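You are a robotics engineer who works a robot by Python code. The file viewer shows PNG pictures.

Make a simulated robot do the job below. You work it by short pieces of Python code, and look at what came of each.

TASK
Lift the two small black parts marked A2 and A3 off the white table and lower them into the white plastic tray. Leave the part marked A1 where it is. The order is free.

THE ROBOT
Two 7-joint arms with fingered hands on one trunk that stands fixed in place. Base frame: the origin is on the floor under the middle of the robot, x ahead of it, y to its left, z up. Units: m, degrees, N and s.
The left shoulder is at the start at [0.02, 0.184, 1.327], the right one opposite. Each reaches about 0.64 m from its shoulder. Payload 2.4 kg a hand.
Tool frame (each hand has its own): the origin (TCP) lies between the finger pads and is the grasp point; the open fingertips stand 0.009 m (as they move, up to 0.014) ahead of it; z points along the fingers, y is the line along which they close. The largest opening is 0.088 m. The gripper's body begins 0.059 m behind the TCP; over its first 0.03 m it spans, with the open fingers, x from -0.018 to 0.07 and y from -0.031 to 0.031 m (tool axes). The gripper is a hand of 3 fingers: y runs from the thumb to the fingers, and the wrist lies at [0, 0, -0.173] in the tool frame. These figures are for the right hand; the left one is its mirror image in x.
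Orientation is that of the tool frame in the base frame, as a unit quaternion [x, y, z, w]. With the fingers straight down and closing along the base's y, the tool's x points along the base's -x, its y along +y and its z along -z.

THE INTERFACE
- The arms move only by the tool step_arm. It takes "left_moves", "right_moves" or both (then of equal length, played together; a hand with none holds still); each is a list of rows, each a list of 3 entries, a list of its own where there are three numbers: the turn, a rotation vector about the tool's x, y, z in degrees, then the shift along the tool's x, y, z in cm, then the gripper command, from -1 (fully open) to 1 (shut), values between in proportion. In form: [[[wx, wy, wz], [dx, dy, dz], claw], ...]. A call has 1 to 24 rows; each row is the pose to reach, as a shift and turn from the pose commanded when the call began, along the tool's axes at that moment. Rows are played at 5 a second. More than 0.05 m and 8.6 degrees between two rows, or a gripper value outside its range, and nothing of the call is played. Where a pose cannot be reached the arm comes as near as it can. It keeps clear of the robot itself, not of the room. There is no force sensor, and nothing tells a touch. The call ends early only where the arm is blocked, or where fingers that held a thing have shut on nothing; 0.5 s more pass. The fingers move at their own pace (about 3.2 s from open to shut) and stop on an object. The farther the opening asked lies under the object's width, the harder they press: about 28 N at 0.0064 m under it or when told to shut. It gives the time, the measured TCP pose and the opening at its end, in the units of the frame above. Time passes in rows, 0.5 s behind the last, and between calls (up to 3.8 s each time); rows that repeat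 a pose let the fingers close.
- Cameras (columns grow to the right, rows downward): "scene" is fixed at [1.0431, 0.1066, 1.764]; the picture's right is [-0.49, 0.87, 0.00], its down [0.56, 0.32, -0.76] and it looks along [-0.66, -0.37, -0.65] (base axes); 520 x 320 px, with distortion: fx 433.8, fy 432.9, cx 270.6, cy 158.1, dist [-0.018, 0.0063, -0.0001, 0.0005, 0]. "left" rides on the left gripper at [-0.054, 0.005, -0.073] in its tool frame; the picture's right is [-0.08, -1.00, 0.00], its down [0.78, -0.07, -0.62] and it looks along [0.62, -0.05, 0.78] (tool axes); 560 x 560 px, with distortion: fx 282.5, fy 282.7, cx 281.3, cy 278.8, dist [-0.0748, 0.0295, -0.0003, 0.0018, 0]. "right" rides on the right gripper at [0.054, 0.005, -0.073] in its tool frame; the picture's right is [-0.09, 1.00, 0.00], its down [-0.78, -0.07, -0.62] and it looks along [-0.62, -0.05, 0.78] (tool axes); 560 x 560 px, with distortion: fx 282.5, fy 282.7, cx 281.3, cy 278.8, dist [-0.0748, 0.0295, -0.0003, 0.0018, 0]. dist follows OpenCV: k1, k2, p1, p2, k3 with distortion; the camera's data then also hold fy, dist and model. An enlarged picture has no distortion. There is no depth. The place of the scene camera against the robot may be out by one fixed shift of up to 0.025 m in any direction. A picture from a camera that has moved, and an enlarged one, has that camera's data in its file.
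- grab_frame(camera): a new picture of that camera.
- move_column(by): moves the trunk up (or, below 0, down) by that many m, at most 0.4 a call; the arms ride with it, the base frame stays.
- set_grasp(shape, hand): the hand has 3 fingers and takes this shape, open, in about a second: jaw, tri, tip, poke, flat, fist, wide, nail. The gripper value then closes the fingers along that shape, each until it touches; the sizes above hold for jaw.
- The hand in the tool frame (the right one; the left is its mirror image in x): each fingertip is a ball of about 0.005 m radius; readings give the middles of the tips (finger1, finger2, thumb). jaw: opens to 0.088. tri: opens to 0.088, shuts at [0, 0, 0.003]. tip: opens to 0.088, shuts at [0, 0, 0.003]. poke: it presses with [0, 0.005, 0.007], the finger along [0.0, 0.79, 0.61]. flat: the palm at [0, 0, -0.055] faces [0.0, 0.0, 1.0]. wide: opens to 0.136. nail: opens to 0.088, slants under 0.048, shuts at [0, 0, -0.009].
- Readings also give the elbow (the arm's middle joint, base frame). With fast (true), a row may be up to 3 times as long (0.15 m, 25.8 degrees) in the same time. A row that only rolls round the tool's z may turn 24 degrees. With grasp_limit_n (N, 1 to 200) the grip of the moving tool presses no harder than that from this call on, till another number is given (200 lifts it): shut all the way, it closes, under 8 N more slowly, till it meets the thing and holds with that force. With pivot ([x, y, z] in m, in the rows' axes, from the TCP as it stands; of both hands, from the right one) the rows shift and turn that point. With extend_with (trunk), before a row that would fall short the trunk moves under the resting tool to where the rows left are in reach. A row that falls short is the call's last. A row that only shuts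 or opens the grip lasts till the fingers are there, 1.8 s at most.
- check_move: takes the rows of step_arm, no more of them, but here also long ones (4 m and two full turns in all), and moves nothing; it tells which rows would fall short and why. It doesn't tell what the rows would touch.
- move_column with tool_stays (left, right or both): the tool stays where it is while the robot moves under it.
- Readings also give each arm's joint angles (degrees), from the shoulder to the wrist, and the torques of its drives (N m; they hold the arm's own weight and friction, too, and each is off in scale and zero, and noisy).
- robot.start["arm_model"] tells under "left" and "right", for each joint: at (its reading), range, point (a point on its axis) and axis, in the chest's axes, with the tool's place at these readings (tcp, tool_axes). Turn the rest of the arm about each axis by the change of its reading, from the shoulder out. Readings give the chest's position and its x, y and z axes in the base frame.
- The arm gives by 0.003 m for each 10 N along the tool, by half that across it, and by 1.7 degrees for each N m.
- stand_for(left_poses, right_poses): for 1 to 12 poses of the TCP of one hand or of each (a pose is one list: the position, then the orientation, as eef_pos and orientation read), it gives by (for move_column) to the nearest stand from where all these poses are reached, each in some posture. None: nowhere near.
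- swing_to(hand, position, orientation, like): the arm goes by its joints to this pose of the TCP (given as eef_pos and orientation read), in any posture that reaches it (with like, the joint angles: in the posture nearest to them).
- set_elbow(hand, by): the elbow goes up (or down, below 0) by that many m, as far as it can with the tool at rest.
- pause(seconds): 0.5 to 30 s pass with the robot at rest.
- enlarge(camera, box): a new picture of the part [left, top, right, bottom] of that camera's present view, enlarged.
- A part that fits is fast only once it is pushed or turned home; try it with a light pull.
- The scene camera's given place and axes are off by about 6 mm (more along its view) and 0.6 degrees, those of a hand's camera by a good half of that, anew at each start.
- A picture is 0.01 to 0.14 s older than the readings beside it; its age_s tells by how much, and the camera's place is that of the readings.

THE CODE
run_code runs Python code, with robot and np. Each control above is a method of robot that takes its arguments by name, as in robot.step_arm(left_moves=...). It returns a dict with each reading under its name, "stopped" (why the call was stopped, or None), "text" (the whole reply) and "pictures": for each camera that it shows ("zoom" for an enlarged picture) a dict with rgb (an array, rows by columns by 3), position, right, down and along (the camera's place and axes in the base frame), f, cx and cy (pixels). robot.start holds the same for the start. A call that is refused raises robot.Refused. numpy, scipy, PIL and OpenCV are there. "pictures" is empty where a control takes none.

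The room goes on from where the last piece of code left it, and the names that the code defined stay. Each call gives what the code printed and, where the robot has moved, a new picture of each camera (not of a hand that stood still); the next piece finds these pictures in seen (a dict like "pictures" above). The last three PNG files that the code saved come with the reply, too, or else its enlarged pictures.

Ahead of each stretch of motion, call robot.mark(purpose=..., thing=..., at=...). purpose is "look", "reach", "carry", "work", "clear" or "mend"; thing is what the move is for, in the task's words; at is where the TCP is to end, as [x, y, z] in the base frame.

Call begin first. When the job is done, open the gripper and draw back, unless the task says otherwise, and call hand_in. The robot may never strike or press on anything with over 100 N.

Request:
begin()

```text
The code runs in /workdir/runs/start0.
clock: 0.0
left_eef_pos: [0.2251, -0.0097, 1.1363]
left_orientation: [0.0, 1.0, 0.0, 0.001]
left_gripper_width: 0.0879
left_shape: jaw
left_fingertips: [[-0.008, 0.0488, 0.0033], [0.0082, 0.048, 0.0026], [-0.0004, -0.05, 0.0032]]
left_joint angles: [114.5, 5.9, 64.5, 118.0, 103.4, 59.6, 12.8]
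left_joint torques: [6.13, 1.03, 2.45, -0.65, -0.04, -0.01, 0.03]
left_elbow: [0.2453, 0.1855, 1.4165]
right_eef_pos: [0.2145, -0.2447, 1.1959]
right_orientation: [0.0, 1.0, 0.0, 0.0]
right_gripper_width: 0.0882
right_shape: jaw
right_fingertips: [[0.0082, 0.0497, 0.004], [-0.008, 0.0496, 0.0041], [-0.0003, -0.0496, 0.003]]
right_joint angles: [169.5, 11.4, -13.5, 139.8, -18.0, -28.4, -89.6]
right_joint torques: [3.24, -1.35, 0.34, -1.3, -0.01, 0.0, 0.01]
right_elbow: [0.0893, -0.2349, 1.5485]
trunk travel left (down, up): [-0.54, 0.29]
chest position: [0.0011, -0.0009, 1.3262]
chest axes: [[1.0, 0.0, -0.0002], [0.0, 1.0, 0.0001], [0.0002, -0.0001, 1.0]]
at 0 s; pictures: scene, right, left
```

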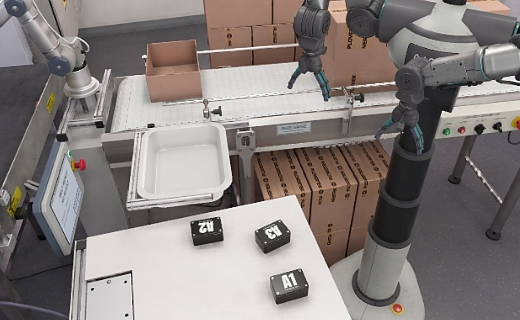

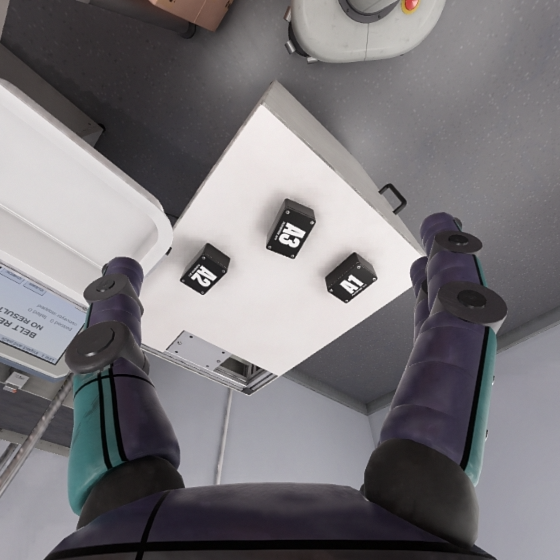

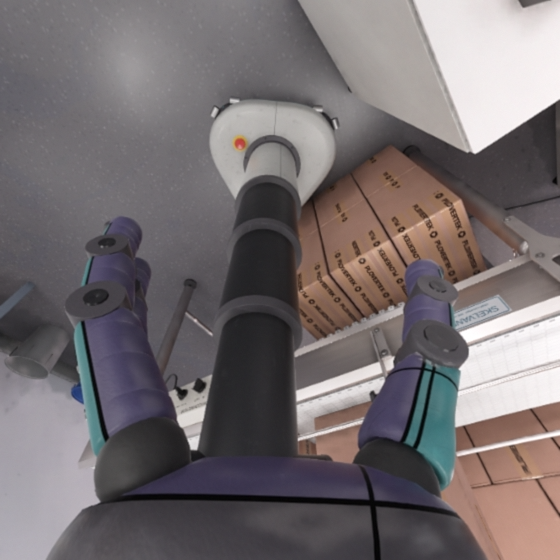

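```python
import numpy as np, cv2
from PIL import Image
np.set_printoptions(precision=4, suppress=True)
S=robot.start
print(S.keys())
for k,v in S['pictures'].items():
    print(k,{a:(b if a!='rgb' else b.shape) for a,b in v.items()})
print(S['arm_model'])
z1=robot.enlarge(camera='scene',box=[170,190,330,320])
z2=robot.enlarge(camera='scene',box=[110,100,260,220])
z3=robot.enlarge(camera='right',box=[160,150,400,390])
for z in (z1,z2,z3):
    print({a:(b if a!='rgb' else b.shape) for a,b in z['pictures']['zoom'].items()})
```

```text
dict_keys(['stopped', 'text', 'clock', 'left_eef_pos', 'left_orientation', 'left_gripper_width', 'left_shape', 'left_fingertips', 'left_joint angles', 'left_joint torques', 'left_elbow', 'right_eef_pos', 'right_orientation', 'right_gripper_width', 'right_shape', 'right_fingertips', 'right_joint angles', 'right_joint torques', 'right_elbow', 'trunk travel left (down, up)', 'chest position', 'chest axes', 'pictures', 'arm_model'])
scene {'position': array([1.0431, 0.1066, 1.764 ]), 'right': array([-0.491 ,  0.8712,  0.    ]), 'down': array([ 0.5643,  0.318 , -0.7619]), 'along': array([-0.6637, -0.3741, -0.6477]), 'f': 433.8, 'cx': 270.6, 'cy': 158.1, 'fy': 432.9, 'dist': array([-0.018 ,  0.0063, -0.0001,  0.0005,  0.    ]), 'model': 'radial', 'age_s': 0.051, 'rgb': (320, 520, 3)}
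right {'position': array([ 0.1623, -0.2395,  1.2666]), 'right': array([ 0.0832,  0.9966, -0.0008]), 'down': array([ 0.7813, -0.0648,  0.6208]), 'along': array([ 0.6186, -0.0524, -0.784 ]), 'f': 282.5, 'cx': 281.3, 'cy': 278.8, 'fy': 282.7, 'dist': array([-0.0748,  0.0295, -0.0003,  0.0018,  0.    ]), 'model': 'radial', 'age_s': 0.033, 'rgb': (560, 560, 3)}
left {'position': array([ 0.2792, -0.0029,  1.2093]), 'right': array([ 0.0852, -0.9964,  0.0011]), 'down': array([-0.7812, -0.0661,  0.6208]), 'along': array([-0.6184, -0.0537, -0.784 ]), 'f': 282.5, 'cx': 281.3, 'cy': 278.8, 'fy': 282.7, 'dist': array([-0.0748,  0.0295, -0.0003,  0.0018,  0.    ]), 'model': 'radial', 'age_s': 0.024, 'rgb': (560, 560, 3)}
{'left': {'at': [114.54, 5.93, 64.49, 117.98, 103.37, 59.62, 12.82], 'range': [[-66.0, 170.0], [-23.0, 147.0], [-147.0, 147.0], [2.0, 144.0], [-164.0, 164.0], [-115.0, 115.0], [-172.0, 172.0]], 'point': [[0.0197, 0.1233, 0.0002], [0.0197, 0.1844, 0.0002], [0.0846, 0.1918, 0.0299], [0.243, 0.1856, 0.0898], [0.2537, 0.1175, 0.0593], [0.2249, -0.0088, -0.0166], [0.2249, -0.0088, -0.0716]], 'axis': [[0.0, -1.0, 0.0001], [-0.4155, 0.0001, 0.9096], [-0.9047, -0.1033, -0.4132], [0.3345, 0.4283, -0.8394], [0.1915, 0.8413, 0.5056], [0.9751, -0.2219, -0.0002], [0.0002, 0.0002, 1.0]], 'slides': [False, False, False, False, False, False, False], 'tcp': [0.2249, -0.0088, -0.1897], 'tool_axes': [[-1.0, 0.0, 0.0002], [0.0, 1.0, -0.0002], [-0.0002, -0.0002, -1.0]]}, 'right': {'at': [169.53, 11.38, -13.49, 139.8, -17.96, -28.42, -89.57], 'range': [[-66.0, 170.0], [-23.0, 147.0], [-147.0, 147.0], [2.0, 144.0], [-164.0, 164.0], [-115.0, 115.0], [-172.0, 172.0]], 'point': [[0.0197, -0.1231, 0.0002], [0.0197, -0.1842, 0.0002], [0.0325, -0.1984, 0.0694], [0.0871, -0.2374, 0.225], [0.1427,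 -0.2451, 0.1748], [0.2142, -0.2446, 0.0427], [0.2142, -0.2447, -0.0123]], 'axis': [[0.0, -1.0, 0.0001], [0.9834, 0.0, -0.1815], [0.1779, -0.1972, 0.9641], [0.2643, 0.9533, 0.1463], [0.476, 0.003, -0.8794], [0.0072, -1.0, 0.0005], [0.0002, -0.0005, -1.0]], 'slides': [False, False, False, False, False, False, False], 'tcp': [0.2142, -0.2447, -0.1304], 'tool_axes': [[-1.0, 0.0004, -0.0002], [0.0004, 1.0, -0.0005], [0.0002, -0.0005, -1.0]]}}
{'position': array([1.0431, 0.1066, 1.764 ]), 'right': array([-0.491 ,  0.8712,  0.    ]), 'down': array([ 0.5643,  0.318 , -0.7619]), 'along': array([-0.6637, -0.3741, -0.6477]), 'f': 1064.2, 'cx': 310.8, 'cy': -78.4, 'age_s': 0.051, 'rgb': (321, 520, 3)}
{'position': array([1.0431, 0.1066, 1.764 ]), 'right': array([-0.491 ,  0.8712,  0.    ]), 'down': array([ 0.5643,  0.318 , -0.7619]), 'along': array([-0.6637, -0.3741, -0.6477]), 'f': 1154.4, 'cx': 488.3, 'cy': 155.3, 'age_s': 0.051, 'rgb': (321, 520, 3)}
{'position': array([ 0.1623, -0.2395,  1.2666]), 'right': array([ 0.0832,  0.9966, -0.0008]), 'down': array([ 0.7813, -0.0648,  0.6208]), 'along': array([ 0.6186, -0.0524, -0.784 ]), 'f': 642.4, 'cx': 284.0, 'cy': 300.7, 'age_s': 0.033, 'rgb': (560, 560, 3)}
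at 0 s; pictures: 002_zoom.png, 003_zoom.png, 004_zoom.png
```

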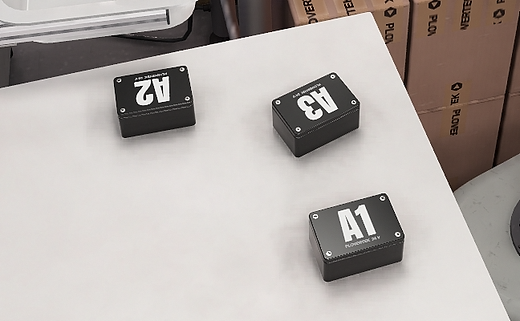

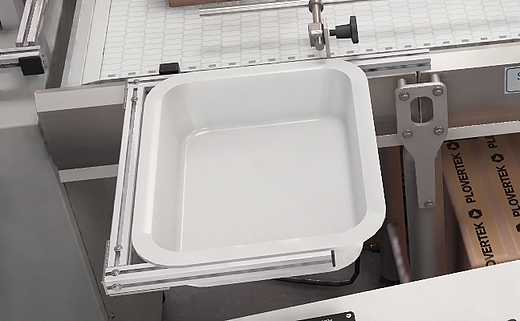

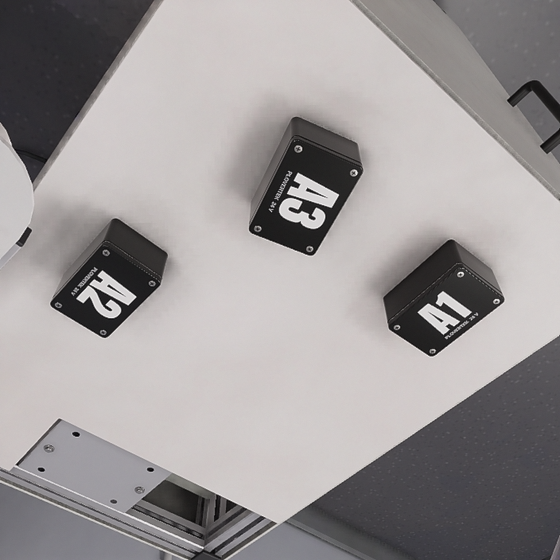

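```python
def zoom(cam,box):
    return robot.enlarge(camera=cam,box=box)['pictures']['zoom']
sA2=zoom('scene',[165,205,252,259]); sA3=zoom('scene',[230,210,317,264]); sA1=zoom('scene',[246,260,333,314])
rA2=zoom('right',[158,222,252,316]); rA3=zoom('right',[244,182,338,276]); rA1=zoom('right',[303,232,397,326])
def save(name,*ims):
    h=max(i.shape[0] for i in ims)
    o=np.hstack([np.pad(i,((0,h-i.shape[0]),(0,0),(0,0))) for i in ims])
    Image.fromarray(o.astype(np.uint8)).save(name)
save('a2.png',sA2['rgb'],rA2['rgb']);save('a3.png',sA3['rgb'],rA3['rgb']);save('a1.png',sA1['rgb'],rA1['rgb'])
```

```text
at 0 s; pictures: a2.png, a3.png, a1.png
```

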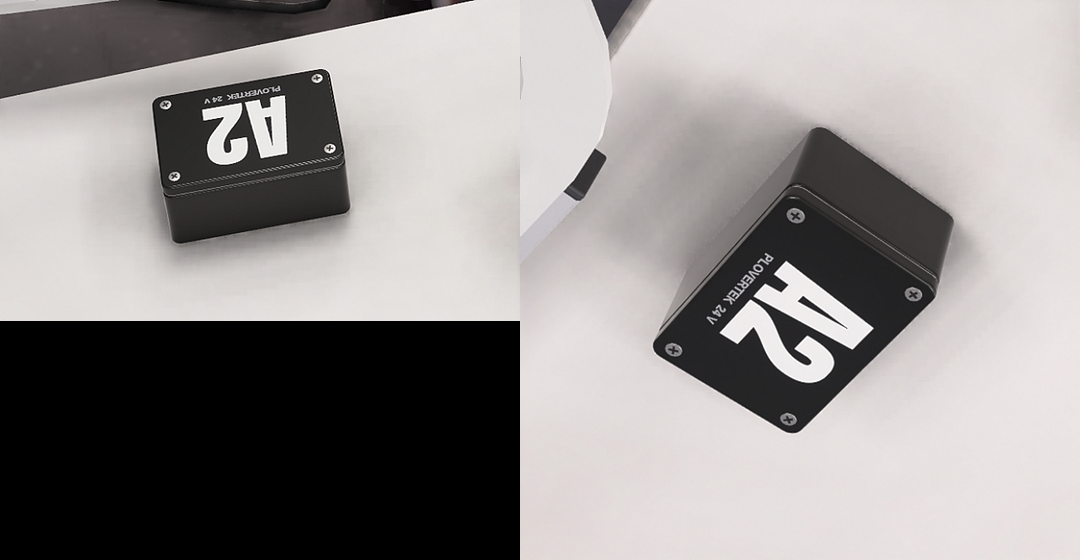

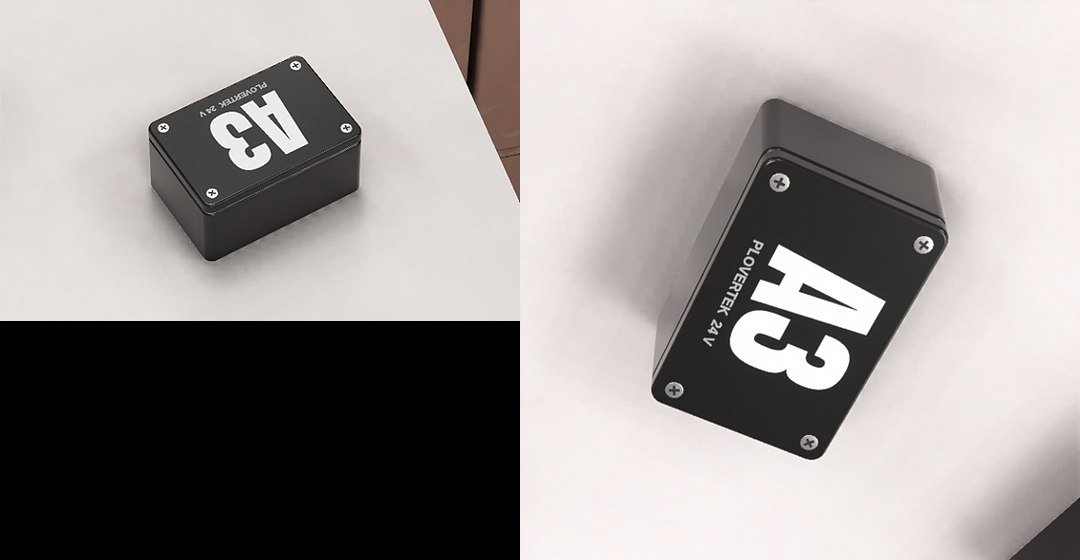

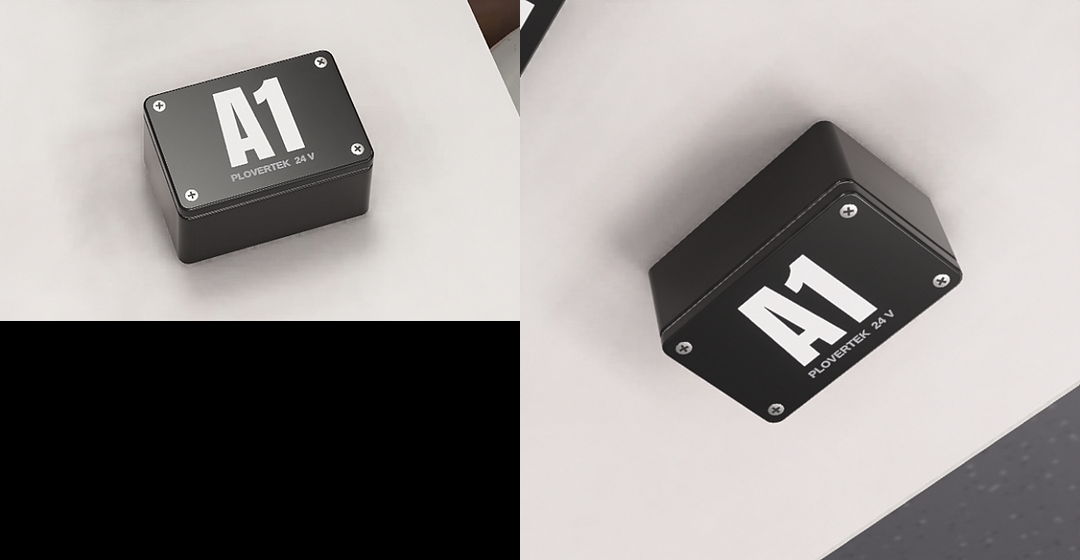

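```python
def ray(p,u,v):
    fy=p.get('fy',p['f'])
    if 'dist' in p:
        K=np.array([[p['f'],0,p['cx']],[0,fy,p['cy']],[0,0,1]])
        x,y=cv2.undistortPoints(np.array([[[u,v]]],float),K,np.array(p['dist']))[0,0]
    else:
        x=(u-p['cx'])/p['f'];y=(v-p['cy'])/fy
    d=np.array(p['along'])+x*np.array(p['right'])+y*np.array(p['down'])
    return np.array(p['position']),d/np.linalg.norm(d)
def tri(*rs):
    A=np.zeros((3,3));b=np.zeros(3)
    for o,d in rs:
        M=np.eye(3)-np.outer(d,d);A+=M;b+=M@o
    x=np.linalg.solve(A,b)
    return x,[np.linalg.norm(np.cross(x-o,d)) for o,d in rs]
def onz(p,u,v,z):
    o,d=ray(p,u,v);return o+d*(z-o[2])/d[2]
def proj(p,X):
    X=np.atleast_2d(X)-p['position']
    c=np.stack([X@p['right'],X@p['down'],X@p['along']],1)
    K=np.array([[p['f'],0,p['cx']],[0,p.get('fy',p['f']),p['cy']],[0,0,1]])
    return cv2.projectPoints(c,np.zeros(3),np.zeros(3),K,np.array(p.get('dist',np.zeros(5)),float))[0][:,0]
C={'A2':(sA2,[(317,78),(165,104),(174,176),(330,148)],rA2,[(795,215),(673,350),(788,419),(913,294)]),
'A3':(sA3,[(295,65),(163,128),(212,193),(346,128)],rA3,[(779,182),(674,390),(809,442),(923,244)]),
'A1':(sA1,[(192,195),(357,148),(320,62),(159,105)],rA1,[(776,409),(941,281),(848,211),(684,347)])}
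P={}
for k,(a,pa,b,pb) in C.items():
    pts=[]
    for u,w in zip(pa,pb):
        x,e=tri(ray(a,*u),ray(b,w[0]-520,w[1]));pts.append(x);print(k,x,np.round(e,4))
    pts=np.array(pts);P[k]=pts
    L=(pts[1]-pts[0]+pts[2]-pts[3])/2;W=(pts[3]-pts[0]+pts[2]-pts[1])/2
    print(' c',pts.mean(0),'L',np.linalg.norm(L),np.degrees(np.arctan2(L[1],L[0])),'W',np.linalg.norm(W),np.degrees(np.arctan2(W[1],W[0])))
# table corner
print(tri(ray(S['pictures']['scene'],294.5,195),ray(S['pictures']['right'],261,103),ray(S['pictures']['left'],471,152)))
print(tri(ray(S['pictures']['right'],261,103),ray(S['pictures']['left'],471,152)))
sT=zoom('scene',[115,110,255,215]); rT=zoom('right',[0,60,220,340]); 
save('t.png',sT['rgb'],rT['rgb'])
save('sc.png',cv2.resize(S['pictures']['scene']['rgb'],None,fx=2.5,fy=2.5,interpolation=cv2.INTER_CUBIC))
```

```text
A2 [ 0.421  -0.4014  0.8711] [0.0071 0.0071]
A2 [ 0.4684 -0.453   0.8702] [0.0074 0.0074]
A2 [ 0.4996 -0.4244  0.8699] [0.0071 0.0071]
A2 [ 0.4522 -0.3728  0.871 ] [0.0069 0.0069]
 c [ 0.4603 -0.4129  0.8705] L 0.07001796323418641 -47.414463522394456 W 0.042326043561892825 42.466928797108494
A3 [ 0.348  -0.2514  0.8744] [0.0058 0.0058]
A3 [ 0.4086 -0.2852  0.8724] [0.0062 0.0062]
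A3 [ 0.4289 -0.2485  0.8722] [0.0058 0.0058]
A3 [ 0.3685 -0.2148  0.8737] [0.0053 0.0053]
 c [ 0.3885 -0.25    0.8731] L 0.06932466458641195 -29.159756338452524 W 0.04196029236093994 60.83371233779771
A1 [ 0.541  -0.151   0.8705] [0.005 0.005]
A1 [ 0.4903 -0.104   0.8717] [0.0045 0.0045]
A1 [ 0.4613 -0.1347  0.872 ] [0.0048 0.0048]
A1 [ 0.5117 -0.1819  0.8709] [0.0055 0.0055]
 c [ 0.5011 -0.1429  0.8713] L 0.06906664339999259 137.06311519504976 W 0.04239628871144593 -133.41752395842664
(array([ 0.205 , -0.2732,  0.825 ]), [np.float64(0.013385601568214238), np.float64(0.0018068521046319015), np.float64(0.011867384654721836)])
(array([ 0.206 , -0.2725,  0.8059]), [np.float64(0.0007850428203738345), np.float64(0.000785042820373896)])
at 0 s; pictures: t.png, sc.png
```

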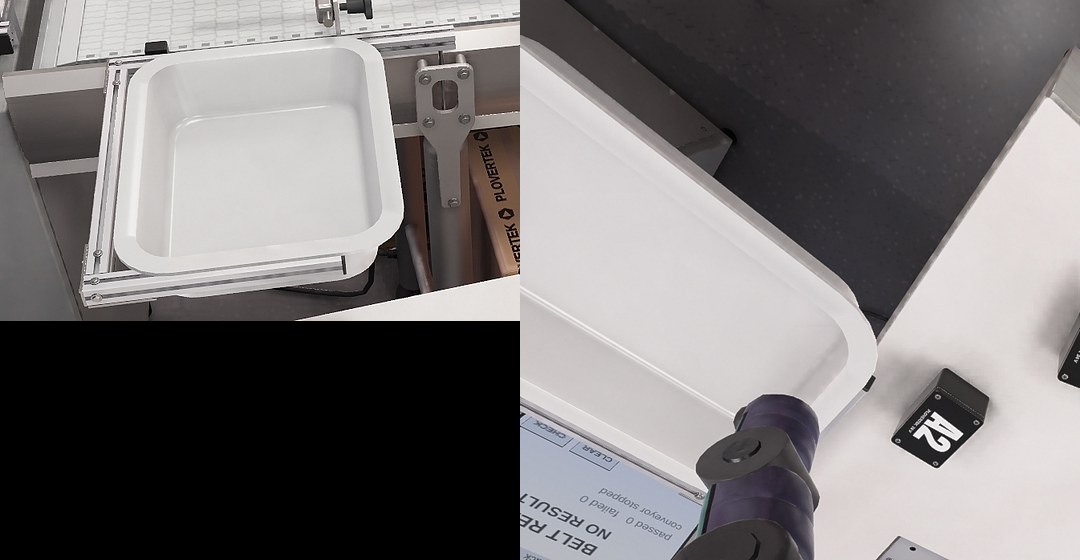

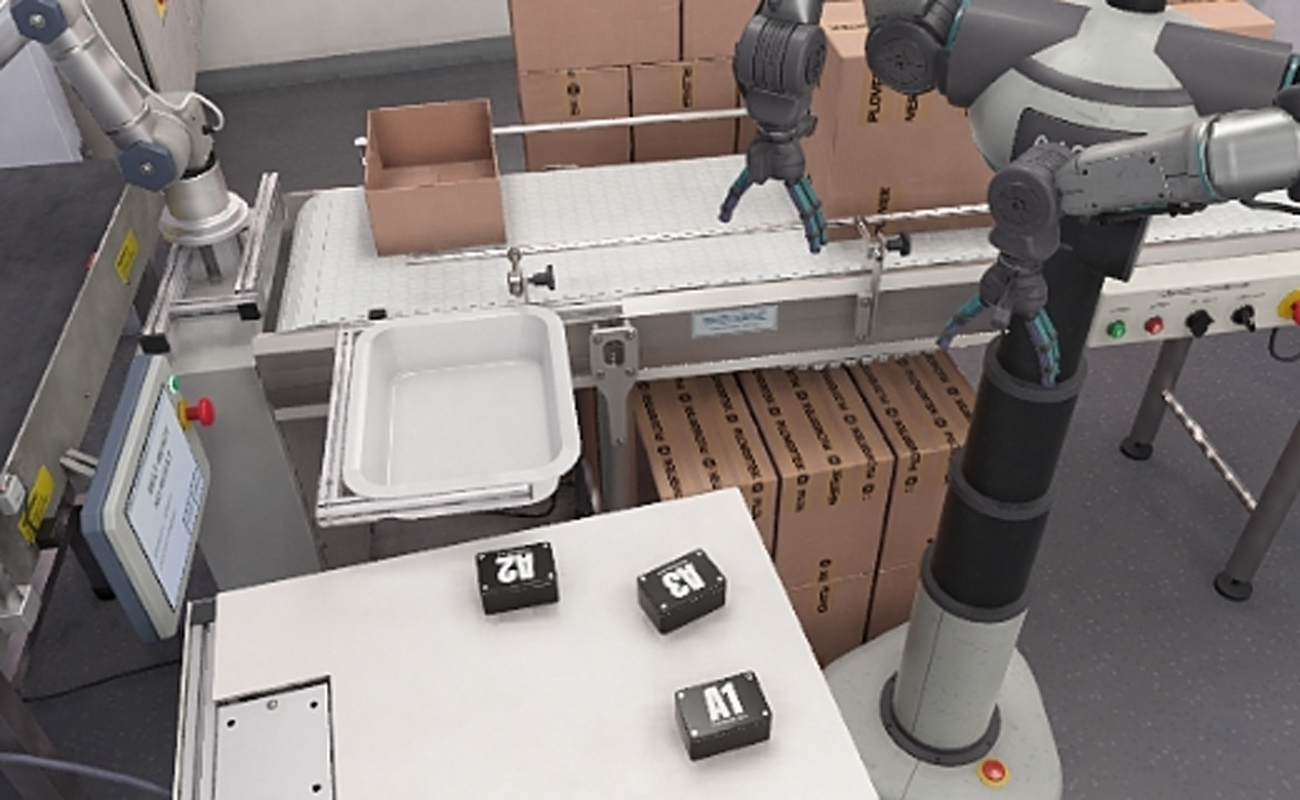

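```python
sR=zoom('scene',[270,55,357,109]); sL=zoom('scene',[355,108,442,162])
print(sR['f'],sR['cx'],sR['cy'])
from scipy.spatial.transform import Rotation as Rot
def tips(r,h):
    return np.array(r[h+'_eef_pos'])+Rot.from_quat(r[h+'_orientation']).apply(np.array(r[h+'_fingertips']))
def draw(p,X,col=(255,0,0),r=3):
    im=p['rgb'].copy()
    for u,v in proj(p,X): cv2.circle(im,(int(round(u)),int(round(v))),r,col,1)
    return im
save('f.png',draw(sR,tips(S,'right')),draw(sL,tips(S,'left')))
print(proj(sR,tips(S,'right')),proj(sL,tips(S,'left')))
sC=zoom('scene',[252,170,339,224]); rC=zoom('right',[215,60,309,154]); lC=zoom('left',[425,100,519,194])
save('c.png',sC['rgb'],rC['rgb'],lC['rgb'])
sB=zoom('scene',[350,266,437,320]); rB=zoom('right',[365,0,459,94]); lB=zoom('left',[193,97,287,191])
save('b.png',sB['rgb'],rB['rgb'],lB['rgb'])
```

```text
2567.7 5.7 612.3
[[371.823  285.4376]
 [355.5323 304.9938]
 [143.5677 228.7494]] [[397.6935 303.7209]
 [406.9834 277.7614]
 [151.9997 212.8506]]
at 0 s; pictures: f.png, c.png, b.png
```

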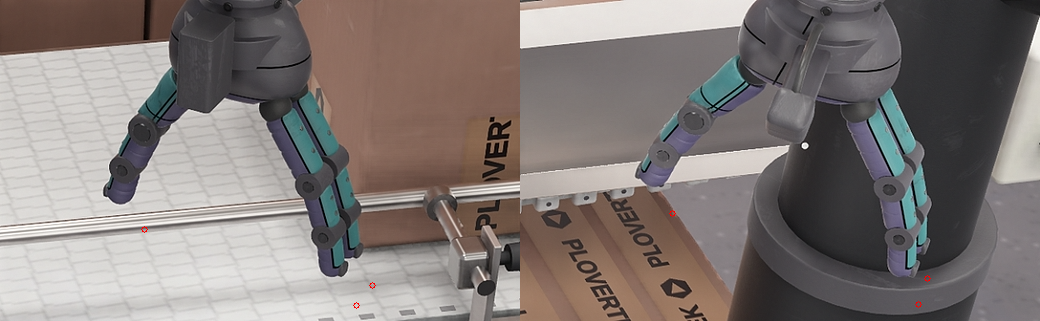

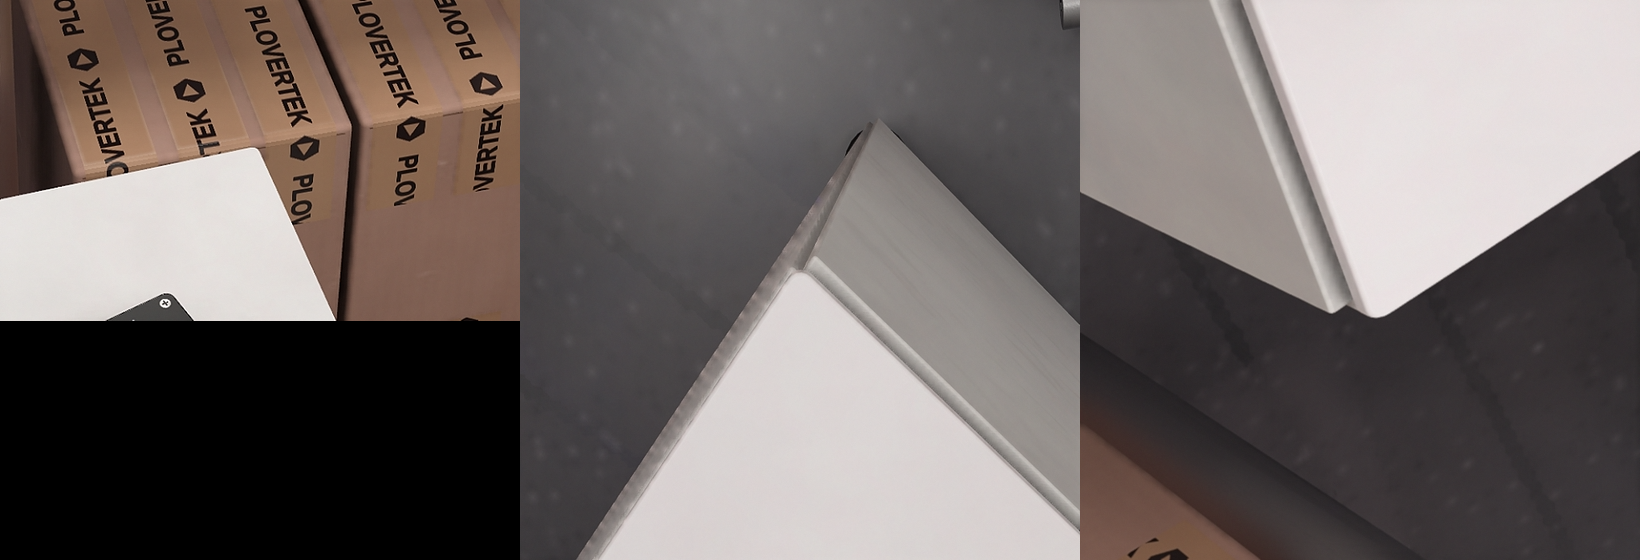

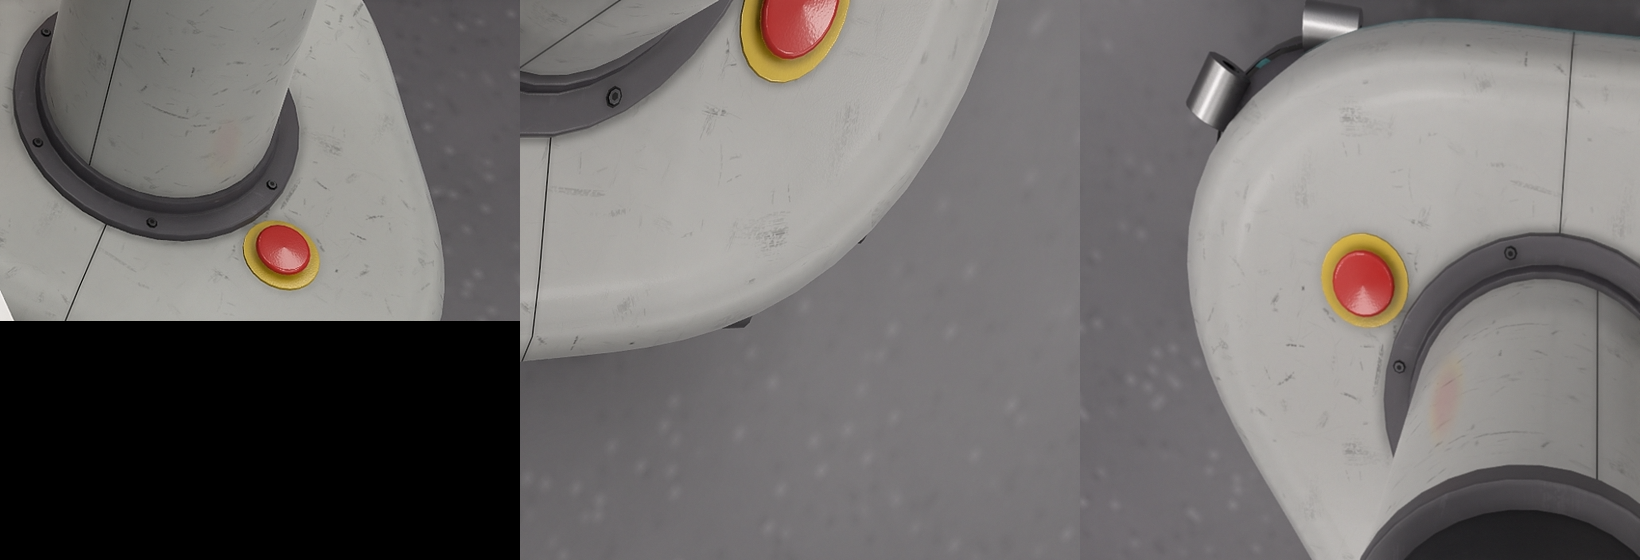

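```python
from scipy.optimize import least_squares
def corr(p,c):
    q=dict(p);R=Rot.from_rotvec(c[3:6])
    q['position']=np.array(p['position'])+c[:3]
    for k in('right','down','along'):q[k]=R.apply(np.array(p[k]))
    return q
obs=[] # list of points; each list of (cam,pic,uv)
for k,(a,pa,b,pb) in C.items():
    for u,w in zip(pa,pb): obs.append([(0,a,u),(1,b,(w[0]-520,w[1]))])
obs.append([(0,sC,(257,149)),(1,rC,(279,273)),(2,lC,(298,316))])
obs.append([(0,sB,(151,222)),(1,rB,(94,96)),(2,lB,(430,253))])
obs.append([(0,sB,(272,185)),(2,lB,(319,367))])
obs.append([(0,sB,(283,249)),(2,lB,(283,283))])
tR=tips(S,'right');tL=tips(S,'left')
known=[(sR,tR[1],(333,265)),(sR,tR[2],(122,192)),(sL,tL[0],(378,266)),(sL,tL[2],(134,179))]
X0=np.array([tri(*[ray(p,*u) for _,p,u in o])[0] for o in obs])
def res(v):
    cs=v[:18].reshape(3,6);X=v[18:].reshape(-1,3);r=[]
    r+=list(cs[0,:3]/0.015)+list(cs[0,3:]/np.radians(.5))
    for i in(1,2): r+=list(cs[i,:3]/0.003)+list(cs[i,3:]/np.radians(.3))
    for x,o in zip(X,obs):
        for c,p,u in o: r+=list((proj(corr(p,cs[c]),x)[0]-u)/1.5)
    for p,x,u in known: r+=list((proj(corr(p,cs[0]),x)[0]-u)/4)
    r+=list((X[:12,2]-X[:12,2].mean())/0.0005)
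    return np.array(r)
sol=least_squares(res,np.r_[np.zeros(18),X0.ravel()],x_scale=0.01)
cs=sol.x[:18].reshape(3,6);X=sol.x[18:].reshape(-1,3)
print(sol.cost,cs[:,:3],np.degrees(cs[:,3:]),X,sep='\n')
for i,k in enumerate(C):
    pts=X[4*i:4*i+4];P[k]=pts
    L=(pts[1]-pts[0]+pts[2]-pts[3])/2;W=(pts[3]-pts[0]+pts[2]-pts[1])/2
    print(k,' c',pts.mean(0),'L',np.linalg.norm(L),np.degrees(np.arctan2(L[1],L[0])),'W',np.linalg.norm(W),np.degrees(np.arctan2(W[1],W[0])))
sT2=zoom('scene',[170,160,257,214]); rT2=zoom('right',[110,185,204,279]); 
save('t.png',sT2['rgb'],rT2['rgb'])
sT3=zoom('scene',[120,115,207,169]); sT4=zoom('scene',[170,115,257,169]); sT5=zoom('scene',[120,160,207,214])
save('t2.png',np.vstack([np.hstack([sT3['rgb'],sT4['rgb']])[:320],np.hstack([sT5['rgb'],sT2['rgb']])[:320]]) if sT3['rgb'].shape==sT4['rgb'].shape and sT5['rgb'].shape==sT2['rgb'].shape else sT3['rgb'])
```

```text
2.8331085801297444
[[-0.0037  0.0105 -0.01  ]
 [-0.      0.0002 -0.0012]
 [ 0.0004 -0.0013  0.0007]]
[[-0.0509 -0.3311 -0.0316]
 [-0.0498  0.0573 -0.0547]
 [-0.1483  0.1171  0.1053]]
[[ 0.4231 -0.3975  0.8613]
 [ 0.4702 -0.449   0.8614]
 [ 0.5017 -0.4203  0.8613]
 [ 0.4548 -0.3688  0.8613]
 [ 0.3509 -0.2465  0.8614]
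 [ 0.4117 -0.2806  0.8613]
 [ 0.4325 -0.2435  0.8613]
 [ 0.3719 -0.2094  0.8613]
 [ 0.5457 -0.145   0.8613]
 [ 0.4952 -0.0974  0.8615]
 [ 0.466  -0.1283  0.8614]
 [ 0.5161 -0.1761  0.8613]
 [ 0.2071 -0.2715  0.8212]
 [ 0.0831  0.0244  0.2753]
 [ 0.0199  0.0835  0.2757]
 [ 0.0618  0.1031  0.2773]]
A2  c [ 0.4625 -0.4089  0.8613] L 0.06974045536400486 -47.60611743945784 W 0.04269991868768576 42.34364637958017
A3  c [ 0.3918 -0.245   0.8613] L 0.06966696589165006 -29.294836947616368 W 0.04261436774755433 60.593135156922884
A1  c [ 0.5058 -0.1367  0.8614] L 0.06930506336764031 136.52979663516086 W 0.04276573444928509 -133.47960594814592
at 0 s; pictures: t.png, t2.png
```

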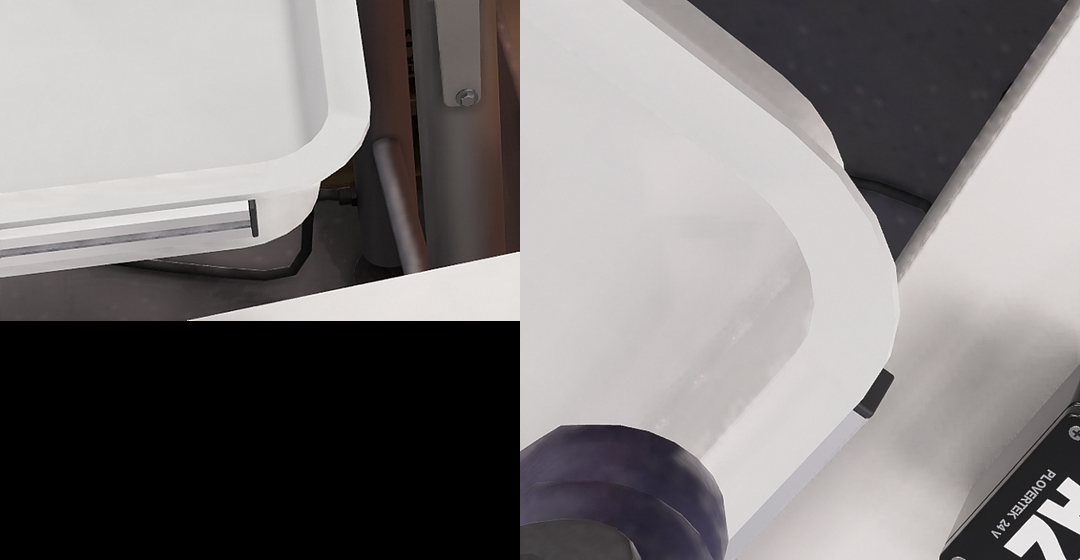

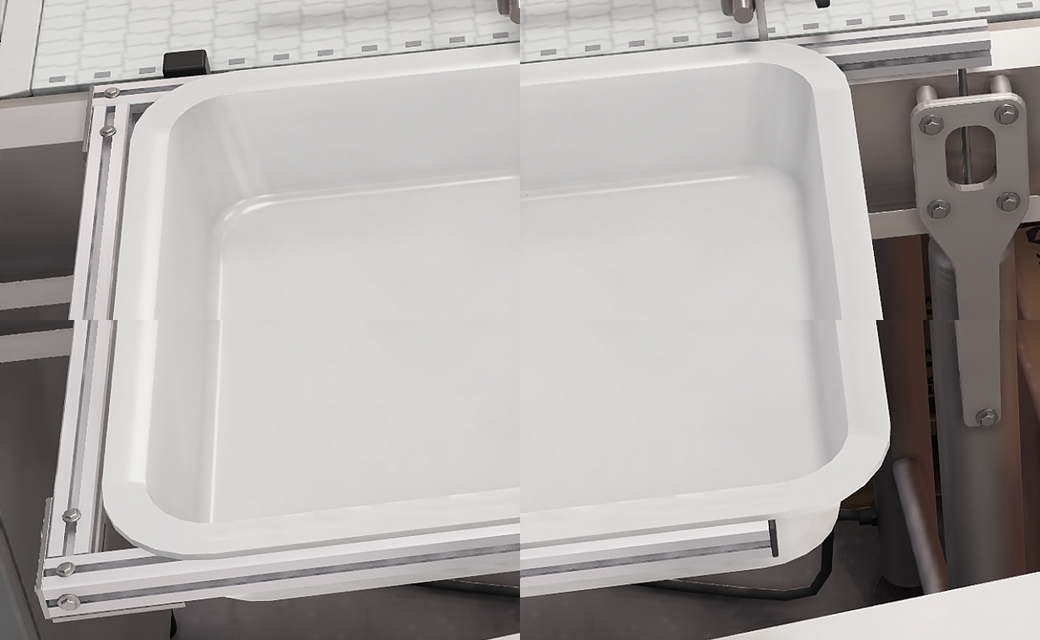

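```python
cS=lambda p:corr(p,cs[0]); cR=lambda p:corr(p,cs[1])
print(tri(ray(cS(sT2),255,209),ray(cR(rT2),350,416)))
print(tri(ray(cS(sT2),256,236),ray(cR(rT2),373,376)))
def ortho(p,z,x0,x1,y0,y1,res=0.001):
    xs=np.arange(x1,x0,-res);ys=np.arange(y1,y0,-res)
    G=np.stack(np.meshgrid(xs,ys,indexing='ij'),-1).reshape(-1,2)
    G=np.c_[G,np.full(len(G),z)]
    uv=proj(p,G).reshape(len(xs),len(ys),2).astype(np.float32)
    im=cv2.remap(p['rgb'],uv[...,0],uv[...,1],cv2.INTER_LINEAR)
    for x in np.arange(np.ceil(x0*10)/10,x1,0.1):
        for y in np.arange(np.ceil(y0*10)/10,y1,0.1):
            u,v=int((y1-y)/res),int((x1-x)/res)
            cv2.drawMarker(im,(u,v),(255,0,0),cv2.MARKER_CROSS,6)
            cv2.putText(im,f'{x:.1f},{y:.1f}',(u+2,v-2),0,0.3,(0,0,255))
    return im
zr=tri(ray(cS(sT2),255,209),ray(cR(rT2),350,416))[0][2]+0.004
sW=zoom('scene',[100,90,340,260])
save('o.png',ortho(cS(sW),zr,-0.1,0.55,-0.9,-0.25),ortho(cR(S['pictures']['right']),zr,-0.1,0.55,-0.9,-0.25))
```

```text
(array([ 0.3879, -0.437 ,  0.8997]), [np.float64(0.0006998077685774292), np.float64(0.0006998077685774104)])
(array([ 0.3877, -0.4378,  0.8802]), [np.float64(0.0003728638967817925), np.float64(0.0003728638967817336)])
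at 0 s; pictures: o.png
```

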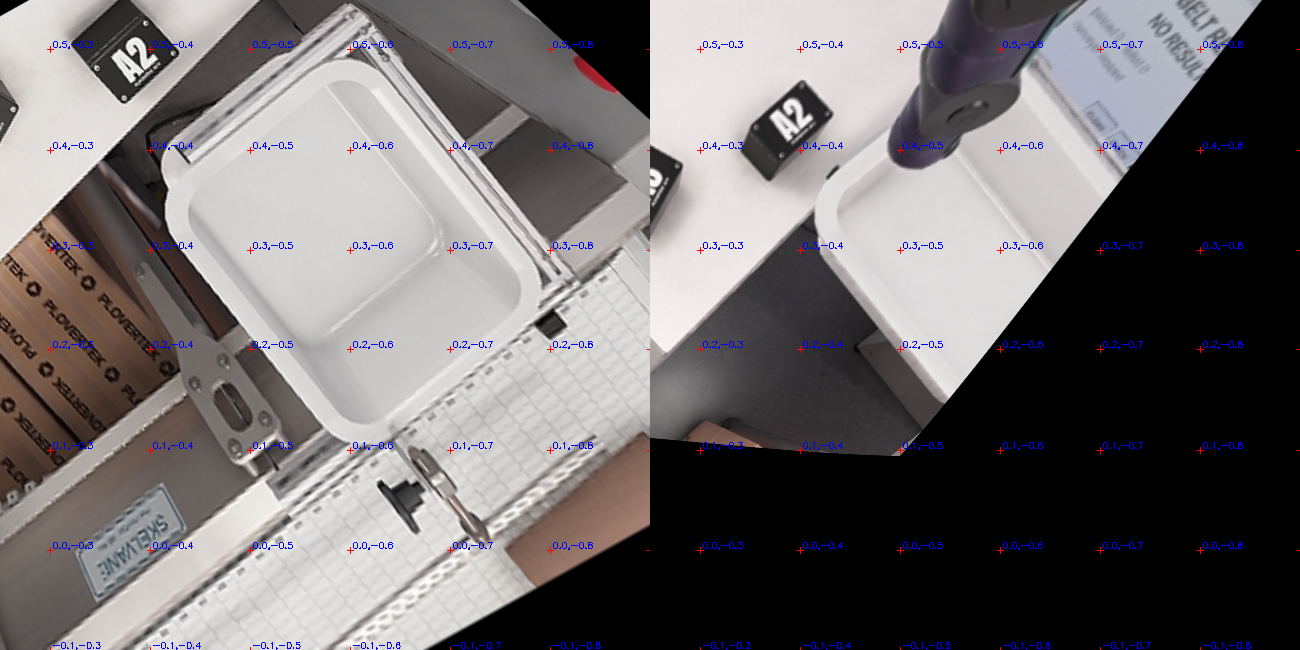

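```python
# rim edges (t2 mosaic coordinates)
def m(u,v):
    if v<320: return (cS(sT3),u,v) if u<520 else (cS(sT4),u-520,v)
    return (cS(sT5),u,v-320) if u<520 else (cS(sT2),u-520,v-320)
zr=0.905
E={'far_out':[(215,73),(755,41)],'far_in':[(240,92),(750,63)],'near_out':[(195,558),(790,511)],'near_in':[(210,522),(780,481)],
'l_out':[(129,150),(103,480)],'l_in':[(169,145),(146,480)],'r_out':[(851,90),(890,425)],'r_in':[(816,105),(848,430)]}
EP={k:np.array([onz(*m(*u),zr) for u in v]) for k,v in E.items()}
for k,v in EP.items():
    d=v[1]-v[0];print(k,v[:,:2].ravel(),np.degrees(np.arctan2(d[1],d[0])))
ang=np.radians(37.5);ta=np.array([np.cos(ang),np.sin(ang),0]);tb=np.array([np.sin(ang),-np.cos(ang),0])
for k,v in EP.items(): print(k,v@ta,v@tb)
for z in (0.86,0.85,0.84,0.83,0.82,0.81,0.80):
    print(z,'side line scene',[round(onz(*m(*u),z)@tb,4) for u in[(220,260),(211,510)]],'right',[round(onz(cR(rT),*u,z)@tb,4) for u in[(0,285),(200,414)]],
     'far line',[round(onz(*m(*u),z)@ta,4) for u in[(290,193),(740,168)]],'near sil',[round(onz(*m(*u),z)@ta,4) for u in[(280,600),(770,564)]],
     'r side', [round(onz(*m(*u),z)@tb,4) for u in[(803,220),(822,450)]], 'r sil',[round(onz(cR(rT2),*u,z)@tb,4) for u in[(162,0),(290,95)]])
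def orient(yaw,tilt,flip=False):
    d=np.array([np.cos(np.radians(yaw)),np.sin(np.radians(yaw)),0]);t=np.radians(tilt)
    z=d*np.sin(t)+np.array([0,0,-np.cos(t)]);y=np.array([-d[1],d[0],0])*(-1 if flip else 1)
    return Rot.from_matrix(np.stack([np.cross(y,z),y,z],1))
for flip in (False,True):
  for tilt in (15,20,25,30,35):
    ps=[([.3918,-.245,.843],-29.3),([.4625,-.409,.843],-47.6),([.32,-.54,.85],-52),([.235,-.605,.85],-52),([.347,-.577,.85],-52),([.26,-.645,.85],-52)]
    out=[]
    for p,y in ps:
        r=robot.stand_for(right_poses=[list(p)+list(orient(y,tilt,flip).as_quat())]);out.append(r.get('by'))
    print(flip,tilt,out)
print(r)
```

```text
far_out [ 0.2264 -0.7771  0.1164 -0.6408] 128.9127577159254
far_in [ 0.2333 -0.7534  0.1348 -0.6311] 128.83500744783493
near_out [ 0.487  -0.5643  0.3792 -0.4335] 129.47073854590997
near_in [ 0.4658 -0.5737  0.3651 -0.449 ] 128.92143242607693
l_out [ 0.3022 -0.7714  0.469  -0.6364] 38.98838857311018
l_in [ 0.2885 -0.7556  0.4591 -0.6186] 38.74938415538217
r_out [ 0.1282 -0.568   0.3077 -0.4249] 38.576611736360775
r_in [ 0.1488 -0.5771  0.3205 -0.4406] 38.490782421020036
far_out [-0.2935 -0.2978] [0.7544 0.5792]
far_in [-0.2736 -0.2772] [0.7397 0.5827]
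near_out [0.0428 0.037 ] [0.7442 0.5747]
near_in [0.0203 0.0163] [0.7387 0.5785]
l_out [-0.2298 -0.0153] [0.796  0.7904]
l_in [-0.2311 -0.0123] [0.7751 0.7703]
r_out [-0.2441 -0.0146] [0.5287 0.5244]
r_in [-0.2333 -0.014 ] [0.5484 0.5446]
0.86 side line scene [np.float64(0.7534), np.float64(0.7493)] right [np.float64(0.7324), np.float64(0.7393)] far line [np.float64(-0.2373), np.float64(-0.2413)] near sil [np.float64(0.0313), np.float64(0.0259)] r side [np.float64(0.5613), np.float64(0.5587)] r sil [np.float64(0.5421), np.float64(0.54)]
0.85 side line scene [np.float64(0.7558), np.float64(0.7516)] right [np.float64(0.7434), np.float64(0.7504)] far line [np.float64(-0.25), np.float64(-0.254)] near sil [np.float64(0.0217), np.float64(0.0161)] r side [np.float64(0.5615), np.float64(0.5589)] r sil [np.float64(0.5483), np.float64(0.5462)]
0.84 side line scene [np.float64(0.7582), np.float64(0.754)] right [np.float64(0.7543), np.float64(0.7615)] far line [np.float64(-0.2627), np.float64(-0.2668)] near sil [np.float64(0.012), np.float64(0.0064)] r side [np.float64(0.5618), np.float64(0.5591)] r sil [np.float64(0.5546), np.float64(0.5524)]
0.83 side line scene [np.float64(0.7605), np.float64(0.7563)] right [np.float64(0.7653), np.float64(0.7726)] far line [np.float64(-0.2754), np.float64(-0.2795)] near sil [np.float64(0.0023), np.float64(-0.0033)] r side [np.float64(0.562), np.float64(0.5593)] r sil [np.float64(0.5608), np.float64(0.5586)]
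0.82 side line scene [np.float64(0.7629), np.float64(0.7587)] right [np.float64(0.7762), np.float64(0.7838)] far line [np.float64(-0.288), np.float64(-0.2922)] near sil [np.float64(-0.0074), np.float64(-0.0131)] r side [np.float64(0.5623), np.float64(0.5596)] r sil [np.float64(0.5671), np.float64(0.5648)]
0.81 side line scene [np.float64(0.7653), np.float64(0.761)] right [np.float64(0.7872), np.float64(0.7949)] far line [np.float64(-0.3007), np.float64(-0.3049)] near sil [np.float64(-0.017), np.float64(-0.0228)] r side [np.float64(0.5625), np.float64(0.5598)] r sil [np.float64(0.5733), np.float64(0.571)]
0.8 side line scene [np.float64(0.7677), np.float64(0.7633)] right [np.float64(0.7981), np.float64(0.806)] far line [np.float64(-0.3134), np.float64(-0.3176)] near sil [np.float64(-0.0267), np.float64(-0.0325)] r side [np.float64(0.5627), np.float64(0.56)] r sil [np.float64(0.5796), np.float64(0.5772)]
False 15 [-0.2, None, -0.3, -0.3, None, None]
False 20 [-0.2, None, -0.3, -0.3, None, None]
False 25 [-0.2, -0.3, -0.3, -0.3, -0.3, None]
False 30 [-0.2, -0.3, -0.3, -0.3, -0.3, -0.3]
False 35 [-0.1, -0.3, -0.3, -0.3, -0.3, -0.3]
True 15 [-0.2, None, -0.3, -0.3, None, None]
True 20 [-0.2, None, -0.3, -0.3, None, None]
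True 25 [-0.2, -0.3, -0.3, -0.3, -0.3, None]
True 30 [-0.2, -0.3, -0.3, -0.3, -0.3, -0.3]
True 35 [-0.1, -0.3, -0.3, -0.3, -0.3, -0.3]
{'stopped': None, 'text': 'by: -0.3', 'by': -0.3, 'pictures': {}}
at 0 s; pictures: scene
```

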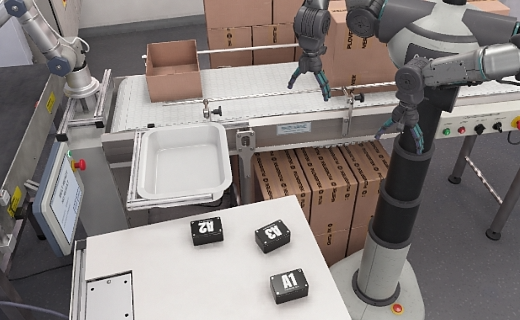

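```python
ang=np.radians(38.8);ta=np.array([np.cos(ang),np.sin(ang),0]);tb=np.array([np.sin(ang),-np.cos(ang),0])
for k,v in EP.items(): print(k,v@ta,v@tb)
tc=ta*np.mean(np.r_[EP['far_in']@ta,EP['near_in']@ta])+tb*np.mean(np.r_[EP['l_in']@tb,EP['r_in']@tb]);print('tray centre',tc)
cmd_p=np.array(S['right_eef_pos']);cmd_R=Rot.from_quat(S['right_orientation'])
def row(p,R,g,p0=None,R0=None):
    p0=cmd_p if p0 is None else p0;R0=cmd_R if R0 is None else R0
    return [list(map(float,np.degrees((R0.inv()*R).as_rotvec()))),list(map(float,100*R0.inv().apply(np.array(p)-p0))),float(g)]
for dz in (0.27,0.3):
 for tilt in (25,28,30,33):
    up=np.array([0,0,dz])
    pA=tc-0.045*ta+0.01*tb;pB=tc+0.06*ta+0.01*tb
    ps=[([.3918,-.245,.90],-29.3),([.3918,-.245,.845],-29.3),([.3918,-.245,.96],-29.3),(pA+[0,0,.96],-51.2),(pA+[0,0,.864],-51.2),(pA+[0,0,.95],-51.2),([.4625,-.409,.95],-47.6),([.4625,-.409,.845],-47.6),([.4625,-.409,.96],-47.6),(pB+[0,0,.96],-51.2),(pB+[0,0,.864],-51.2)]
    r=robot.check_move(right_moves=[row(np.array(p)+up,orient(y,tilt),-1) for p,y in ps])
    print(dz,tilt,r['text'])
```

```text
far_out [-0.3105 -0.3108] [0.7475 0.5723]
far_in [-0.2903 -0.2904] [0.7333 0.5763]
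near_out [0.0259 0.0239] [0.7449 0.5754]
near_in [0.0036 0.0032] [0.739  0.5787]
l_out [-0.2478 -0.0332] [0.7906 0.7899]
l_in [-0.2486 -0.0298] [0.7696 0.7698]
r_out [-0.256  -0.0265] [0.523  0.5239]
r_in [-0.2456 -0.0263] [0.543  0.5442]
tray centre [ 0.2996 -0.6017  0.    ]
0.27 25 every row is in reach
right fingertips at the last pose, as now bent (base frame): [[0.387, -0.537, 1.127], [0.396, -0.548, 1.134], [0.314, -0.604, 1.131]]
0.27 28 every row is in reach
right fingertips at the last pose, as now bent (base frame): [[0.387, -0.537, 1.127], [0.396, -0.548, 1.134], [0.314, -0.605, 1.131]]
0.27 30 every row is in reach
right fingertips at the last pose, as now bent (base frame): [[0.388, -0.538, 1.127], [0.396, -0.548, 1.135], [0.315, -0.605, 1.132]]
0.27 33 every row is in reach
right fingertips at the last pose, as now bent (base frame): [[0.388, -0.538, 1.126], [0.396, -0.548, 1.135], [0.315, -0.605, 1.132]]
0.3 25 every row is in reach
right fingertips at the last pose, as now bent (base frame): [[0.387, -0.537, 1.157], [0.396, -0.548, 1.164], [0.314, -0.604, 1.161]]
0.3 28 every row is in reach
right fingertips at the last pose, as now bent (base frame): [[0.387, -0.537, 1.157], [0.396, -0.548, 1.164], [0.314, -0.605, 1.161]]
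0.3 30 every row is in reach
right fingertips at the last pose, as now bent (base frame): [[0.388, -0.538, 1.157], [0.396, -0.548, 1.165], [0.315, -0.605, 1.162]]
0.3 33 every row is in reach
right fingertips at the last pose, as now bent (base frame): [[0.388, -0.538, 1.156], [0.396, -0.548, 1.165], [0.315, -0.605, 1.162]]
at 0 s; pictures: scene
```

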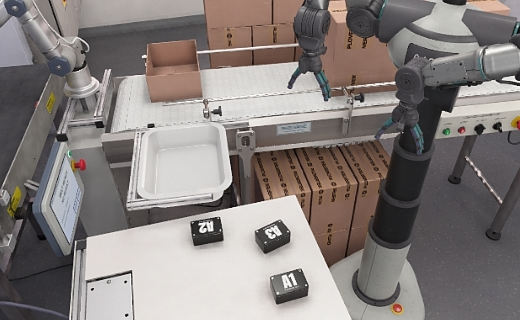

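```python
from scipy.spatial.transform import Slerp
TILT=25
def show(r):
    print(r['stopped'],{k:r[k] for k in r if k.startswith('right') or k in('clock','chest position')})
def play(poses,**kw):
    global cmd_p,cmd_R
    rows=[row(*q) for q in poses]
    r=robot.step_arm(right_moves=rows,**kw)
    cmd_p=np.array(poses[-1][0],float);cmd_R=poses[-1][1]
    show(r);print('err',np.array(r['right_eef_pos'])-cmd_p,np.degrees((cmd_R.inv()*Rot.from_quat(r['right_orientation'])).as_rotvec()))
    return r
def path(ctrl,R1,g0,g1=None,n=10,rot=(0,1)):
    # Bezier from the commanded pose through control points, eased along its length
    from math import comb
    g1=g0 if g1 is None else g1
    Pn=np.array([cmd_p]+[np.array(c,float) for c in ctrl]);k=len(Pn)-1
    t=np.linspace(0,1,400);B=sum(comb(k,i)*((1-t)**(k-i)*t**i)[:,None]*Pn[i] for i in range(k+1))
    s=np.r_[0,np.cumsum(np.linalg.norm(np.diff(B,axis=0),axis=1))];s/=s[-1]
    sl=Slerp([0,1],Rot.concatenate([cmd_R,R1]));out=[]
    for u in np.arange(1,n+1)/n:
        e=0.25*u+0.75*(3*u*u-2*u**3)
        p=np.array([np.interp(e,s,B[:,j]) for j in range(3)])
        out.append((p,sl(float(np.clip((e-rot[0])/(rot[1]-rot[0]),0,1))),g0+(g1-g0)*u))
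    return out
gA3=np.array([.3918,-.245,.845]);RA3=orient(-29.3,TILT)
pre=gA3-RA3.apply([0,0,0.055])
robot.mark(purpose='reach',thing='black part A3',at=list(map(float,gA3)))
r=robot.move_column(by=-0.27);show(r)
cmd_p=np.array(r['right_eef_pos']);cmd_R=Rot.from_quat(r['right_orientation'])
v1=robot.grab_frame(camera='right')['pictures']['right']
v1z={k:None for k in P}
for k in P:
    c=proj(cR(v1),P[k].mean(0))[0];print(k,c)
    b=[int(c[0]-70),int(c[1]-70),int(c[0]+70),int(c[1]+70)]
    if min(b)>=0 and max(b)<=560: v1z[k]=zoom('right',b)
ps=path([pre-RA3.apply([0,0,0.04]),pre],RA3,-1,n=10)
chk=robot.check_move(right_moves=[row(*q) for q in ps]);print(chk['text'])
if r['stopped'] is None and chk['text'].startswith('every'): r=play(ps)
save('v1.png',v1['rgb'])
```

```text
None {'clock': 3.9, 'right_eef_pos': [0.2143, -0.2451, 0.9257], 'right_orientation': [0.0, 1.0, 0.0, 0.0], 'right_gripper_width': 0.0882, 'right_shape': 'jaw', 'right_fingertips': [[0.0082, 0.0497, 0.004], [-0.008, 0.0496, 0.0041], [-0.0003, -0.0496, 0.003]], 'right_joint angles': [169.7, 11.3, -13.6, 139.7, -17.7, -28.7, -89.9], 'right_joint torques': [2.68, -1.36, 0.35, -1.21, -0.03, 0.05, 0.05], 'right_elbow': [0.0857, -0.2363, 1.2774], 'chest position': [-0.0003, -0.0002, 1.056]}
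A2 [153.006  427.3968]
A3 [299.0534 388.2838]
A1 [398.6323 436.0182]
every row is in reach
right fingertips at the last pose, as now bent (base frame): [[0.391, -0.188, 0.888], [0.403, -0.195, 0.895], [0.348, -0.278, 0.892]]
None {'clock': 6.2, 'right_eef_pos': [0.3707, -0.2322, 0.8935], 'right_orientation': [0.245, 0.945, -0.055, 0.211], 'right_gripper_width': 0.0882, 'right_shape': 'jaw', 'right_fingertips': [[0.0082, 0.0497, 0.004], [-0.008, 0.0496, 0.0041], [-0.0003, -0.0496, 0.003]], 'right_joint angles': [143.3, -8.4, -9.0, 116.5, 0.1, -5.4, -60.8], 'right_joint torques': [5.75, -0.18, -0.5, -1.68, 0.04, 0.08, 0.05], 'right_elbow': [0.182, -0.1527, 1.229], "right joints allow a turn about the tool's z of": [300.0, -180.0], 'chest position': [-0.0002, -0.0002, 1.056]}
err [-0.0008  0.0014 -0.0013] [-0.0659 -0.1815 -0.2164]
at 6 s; pictures: scene, right, left, v1.png
```

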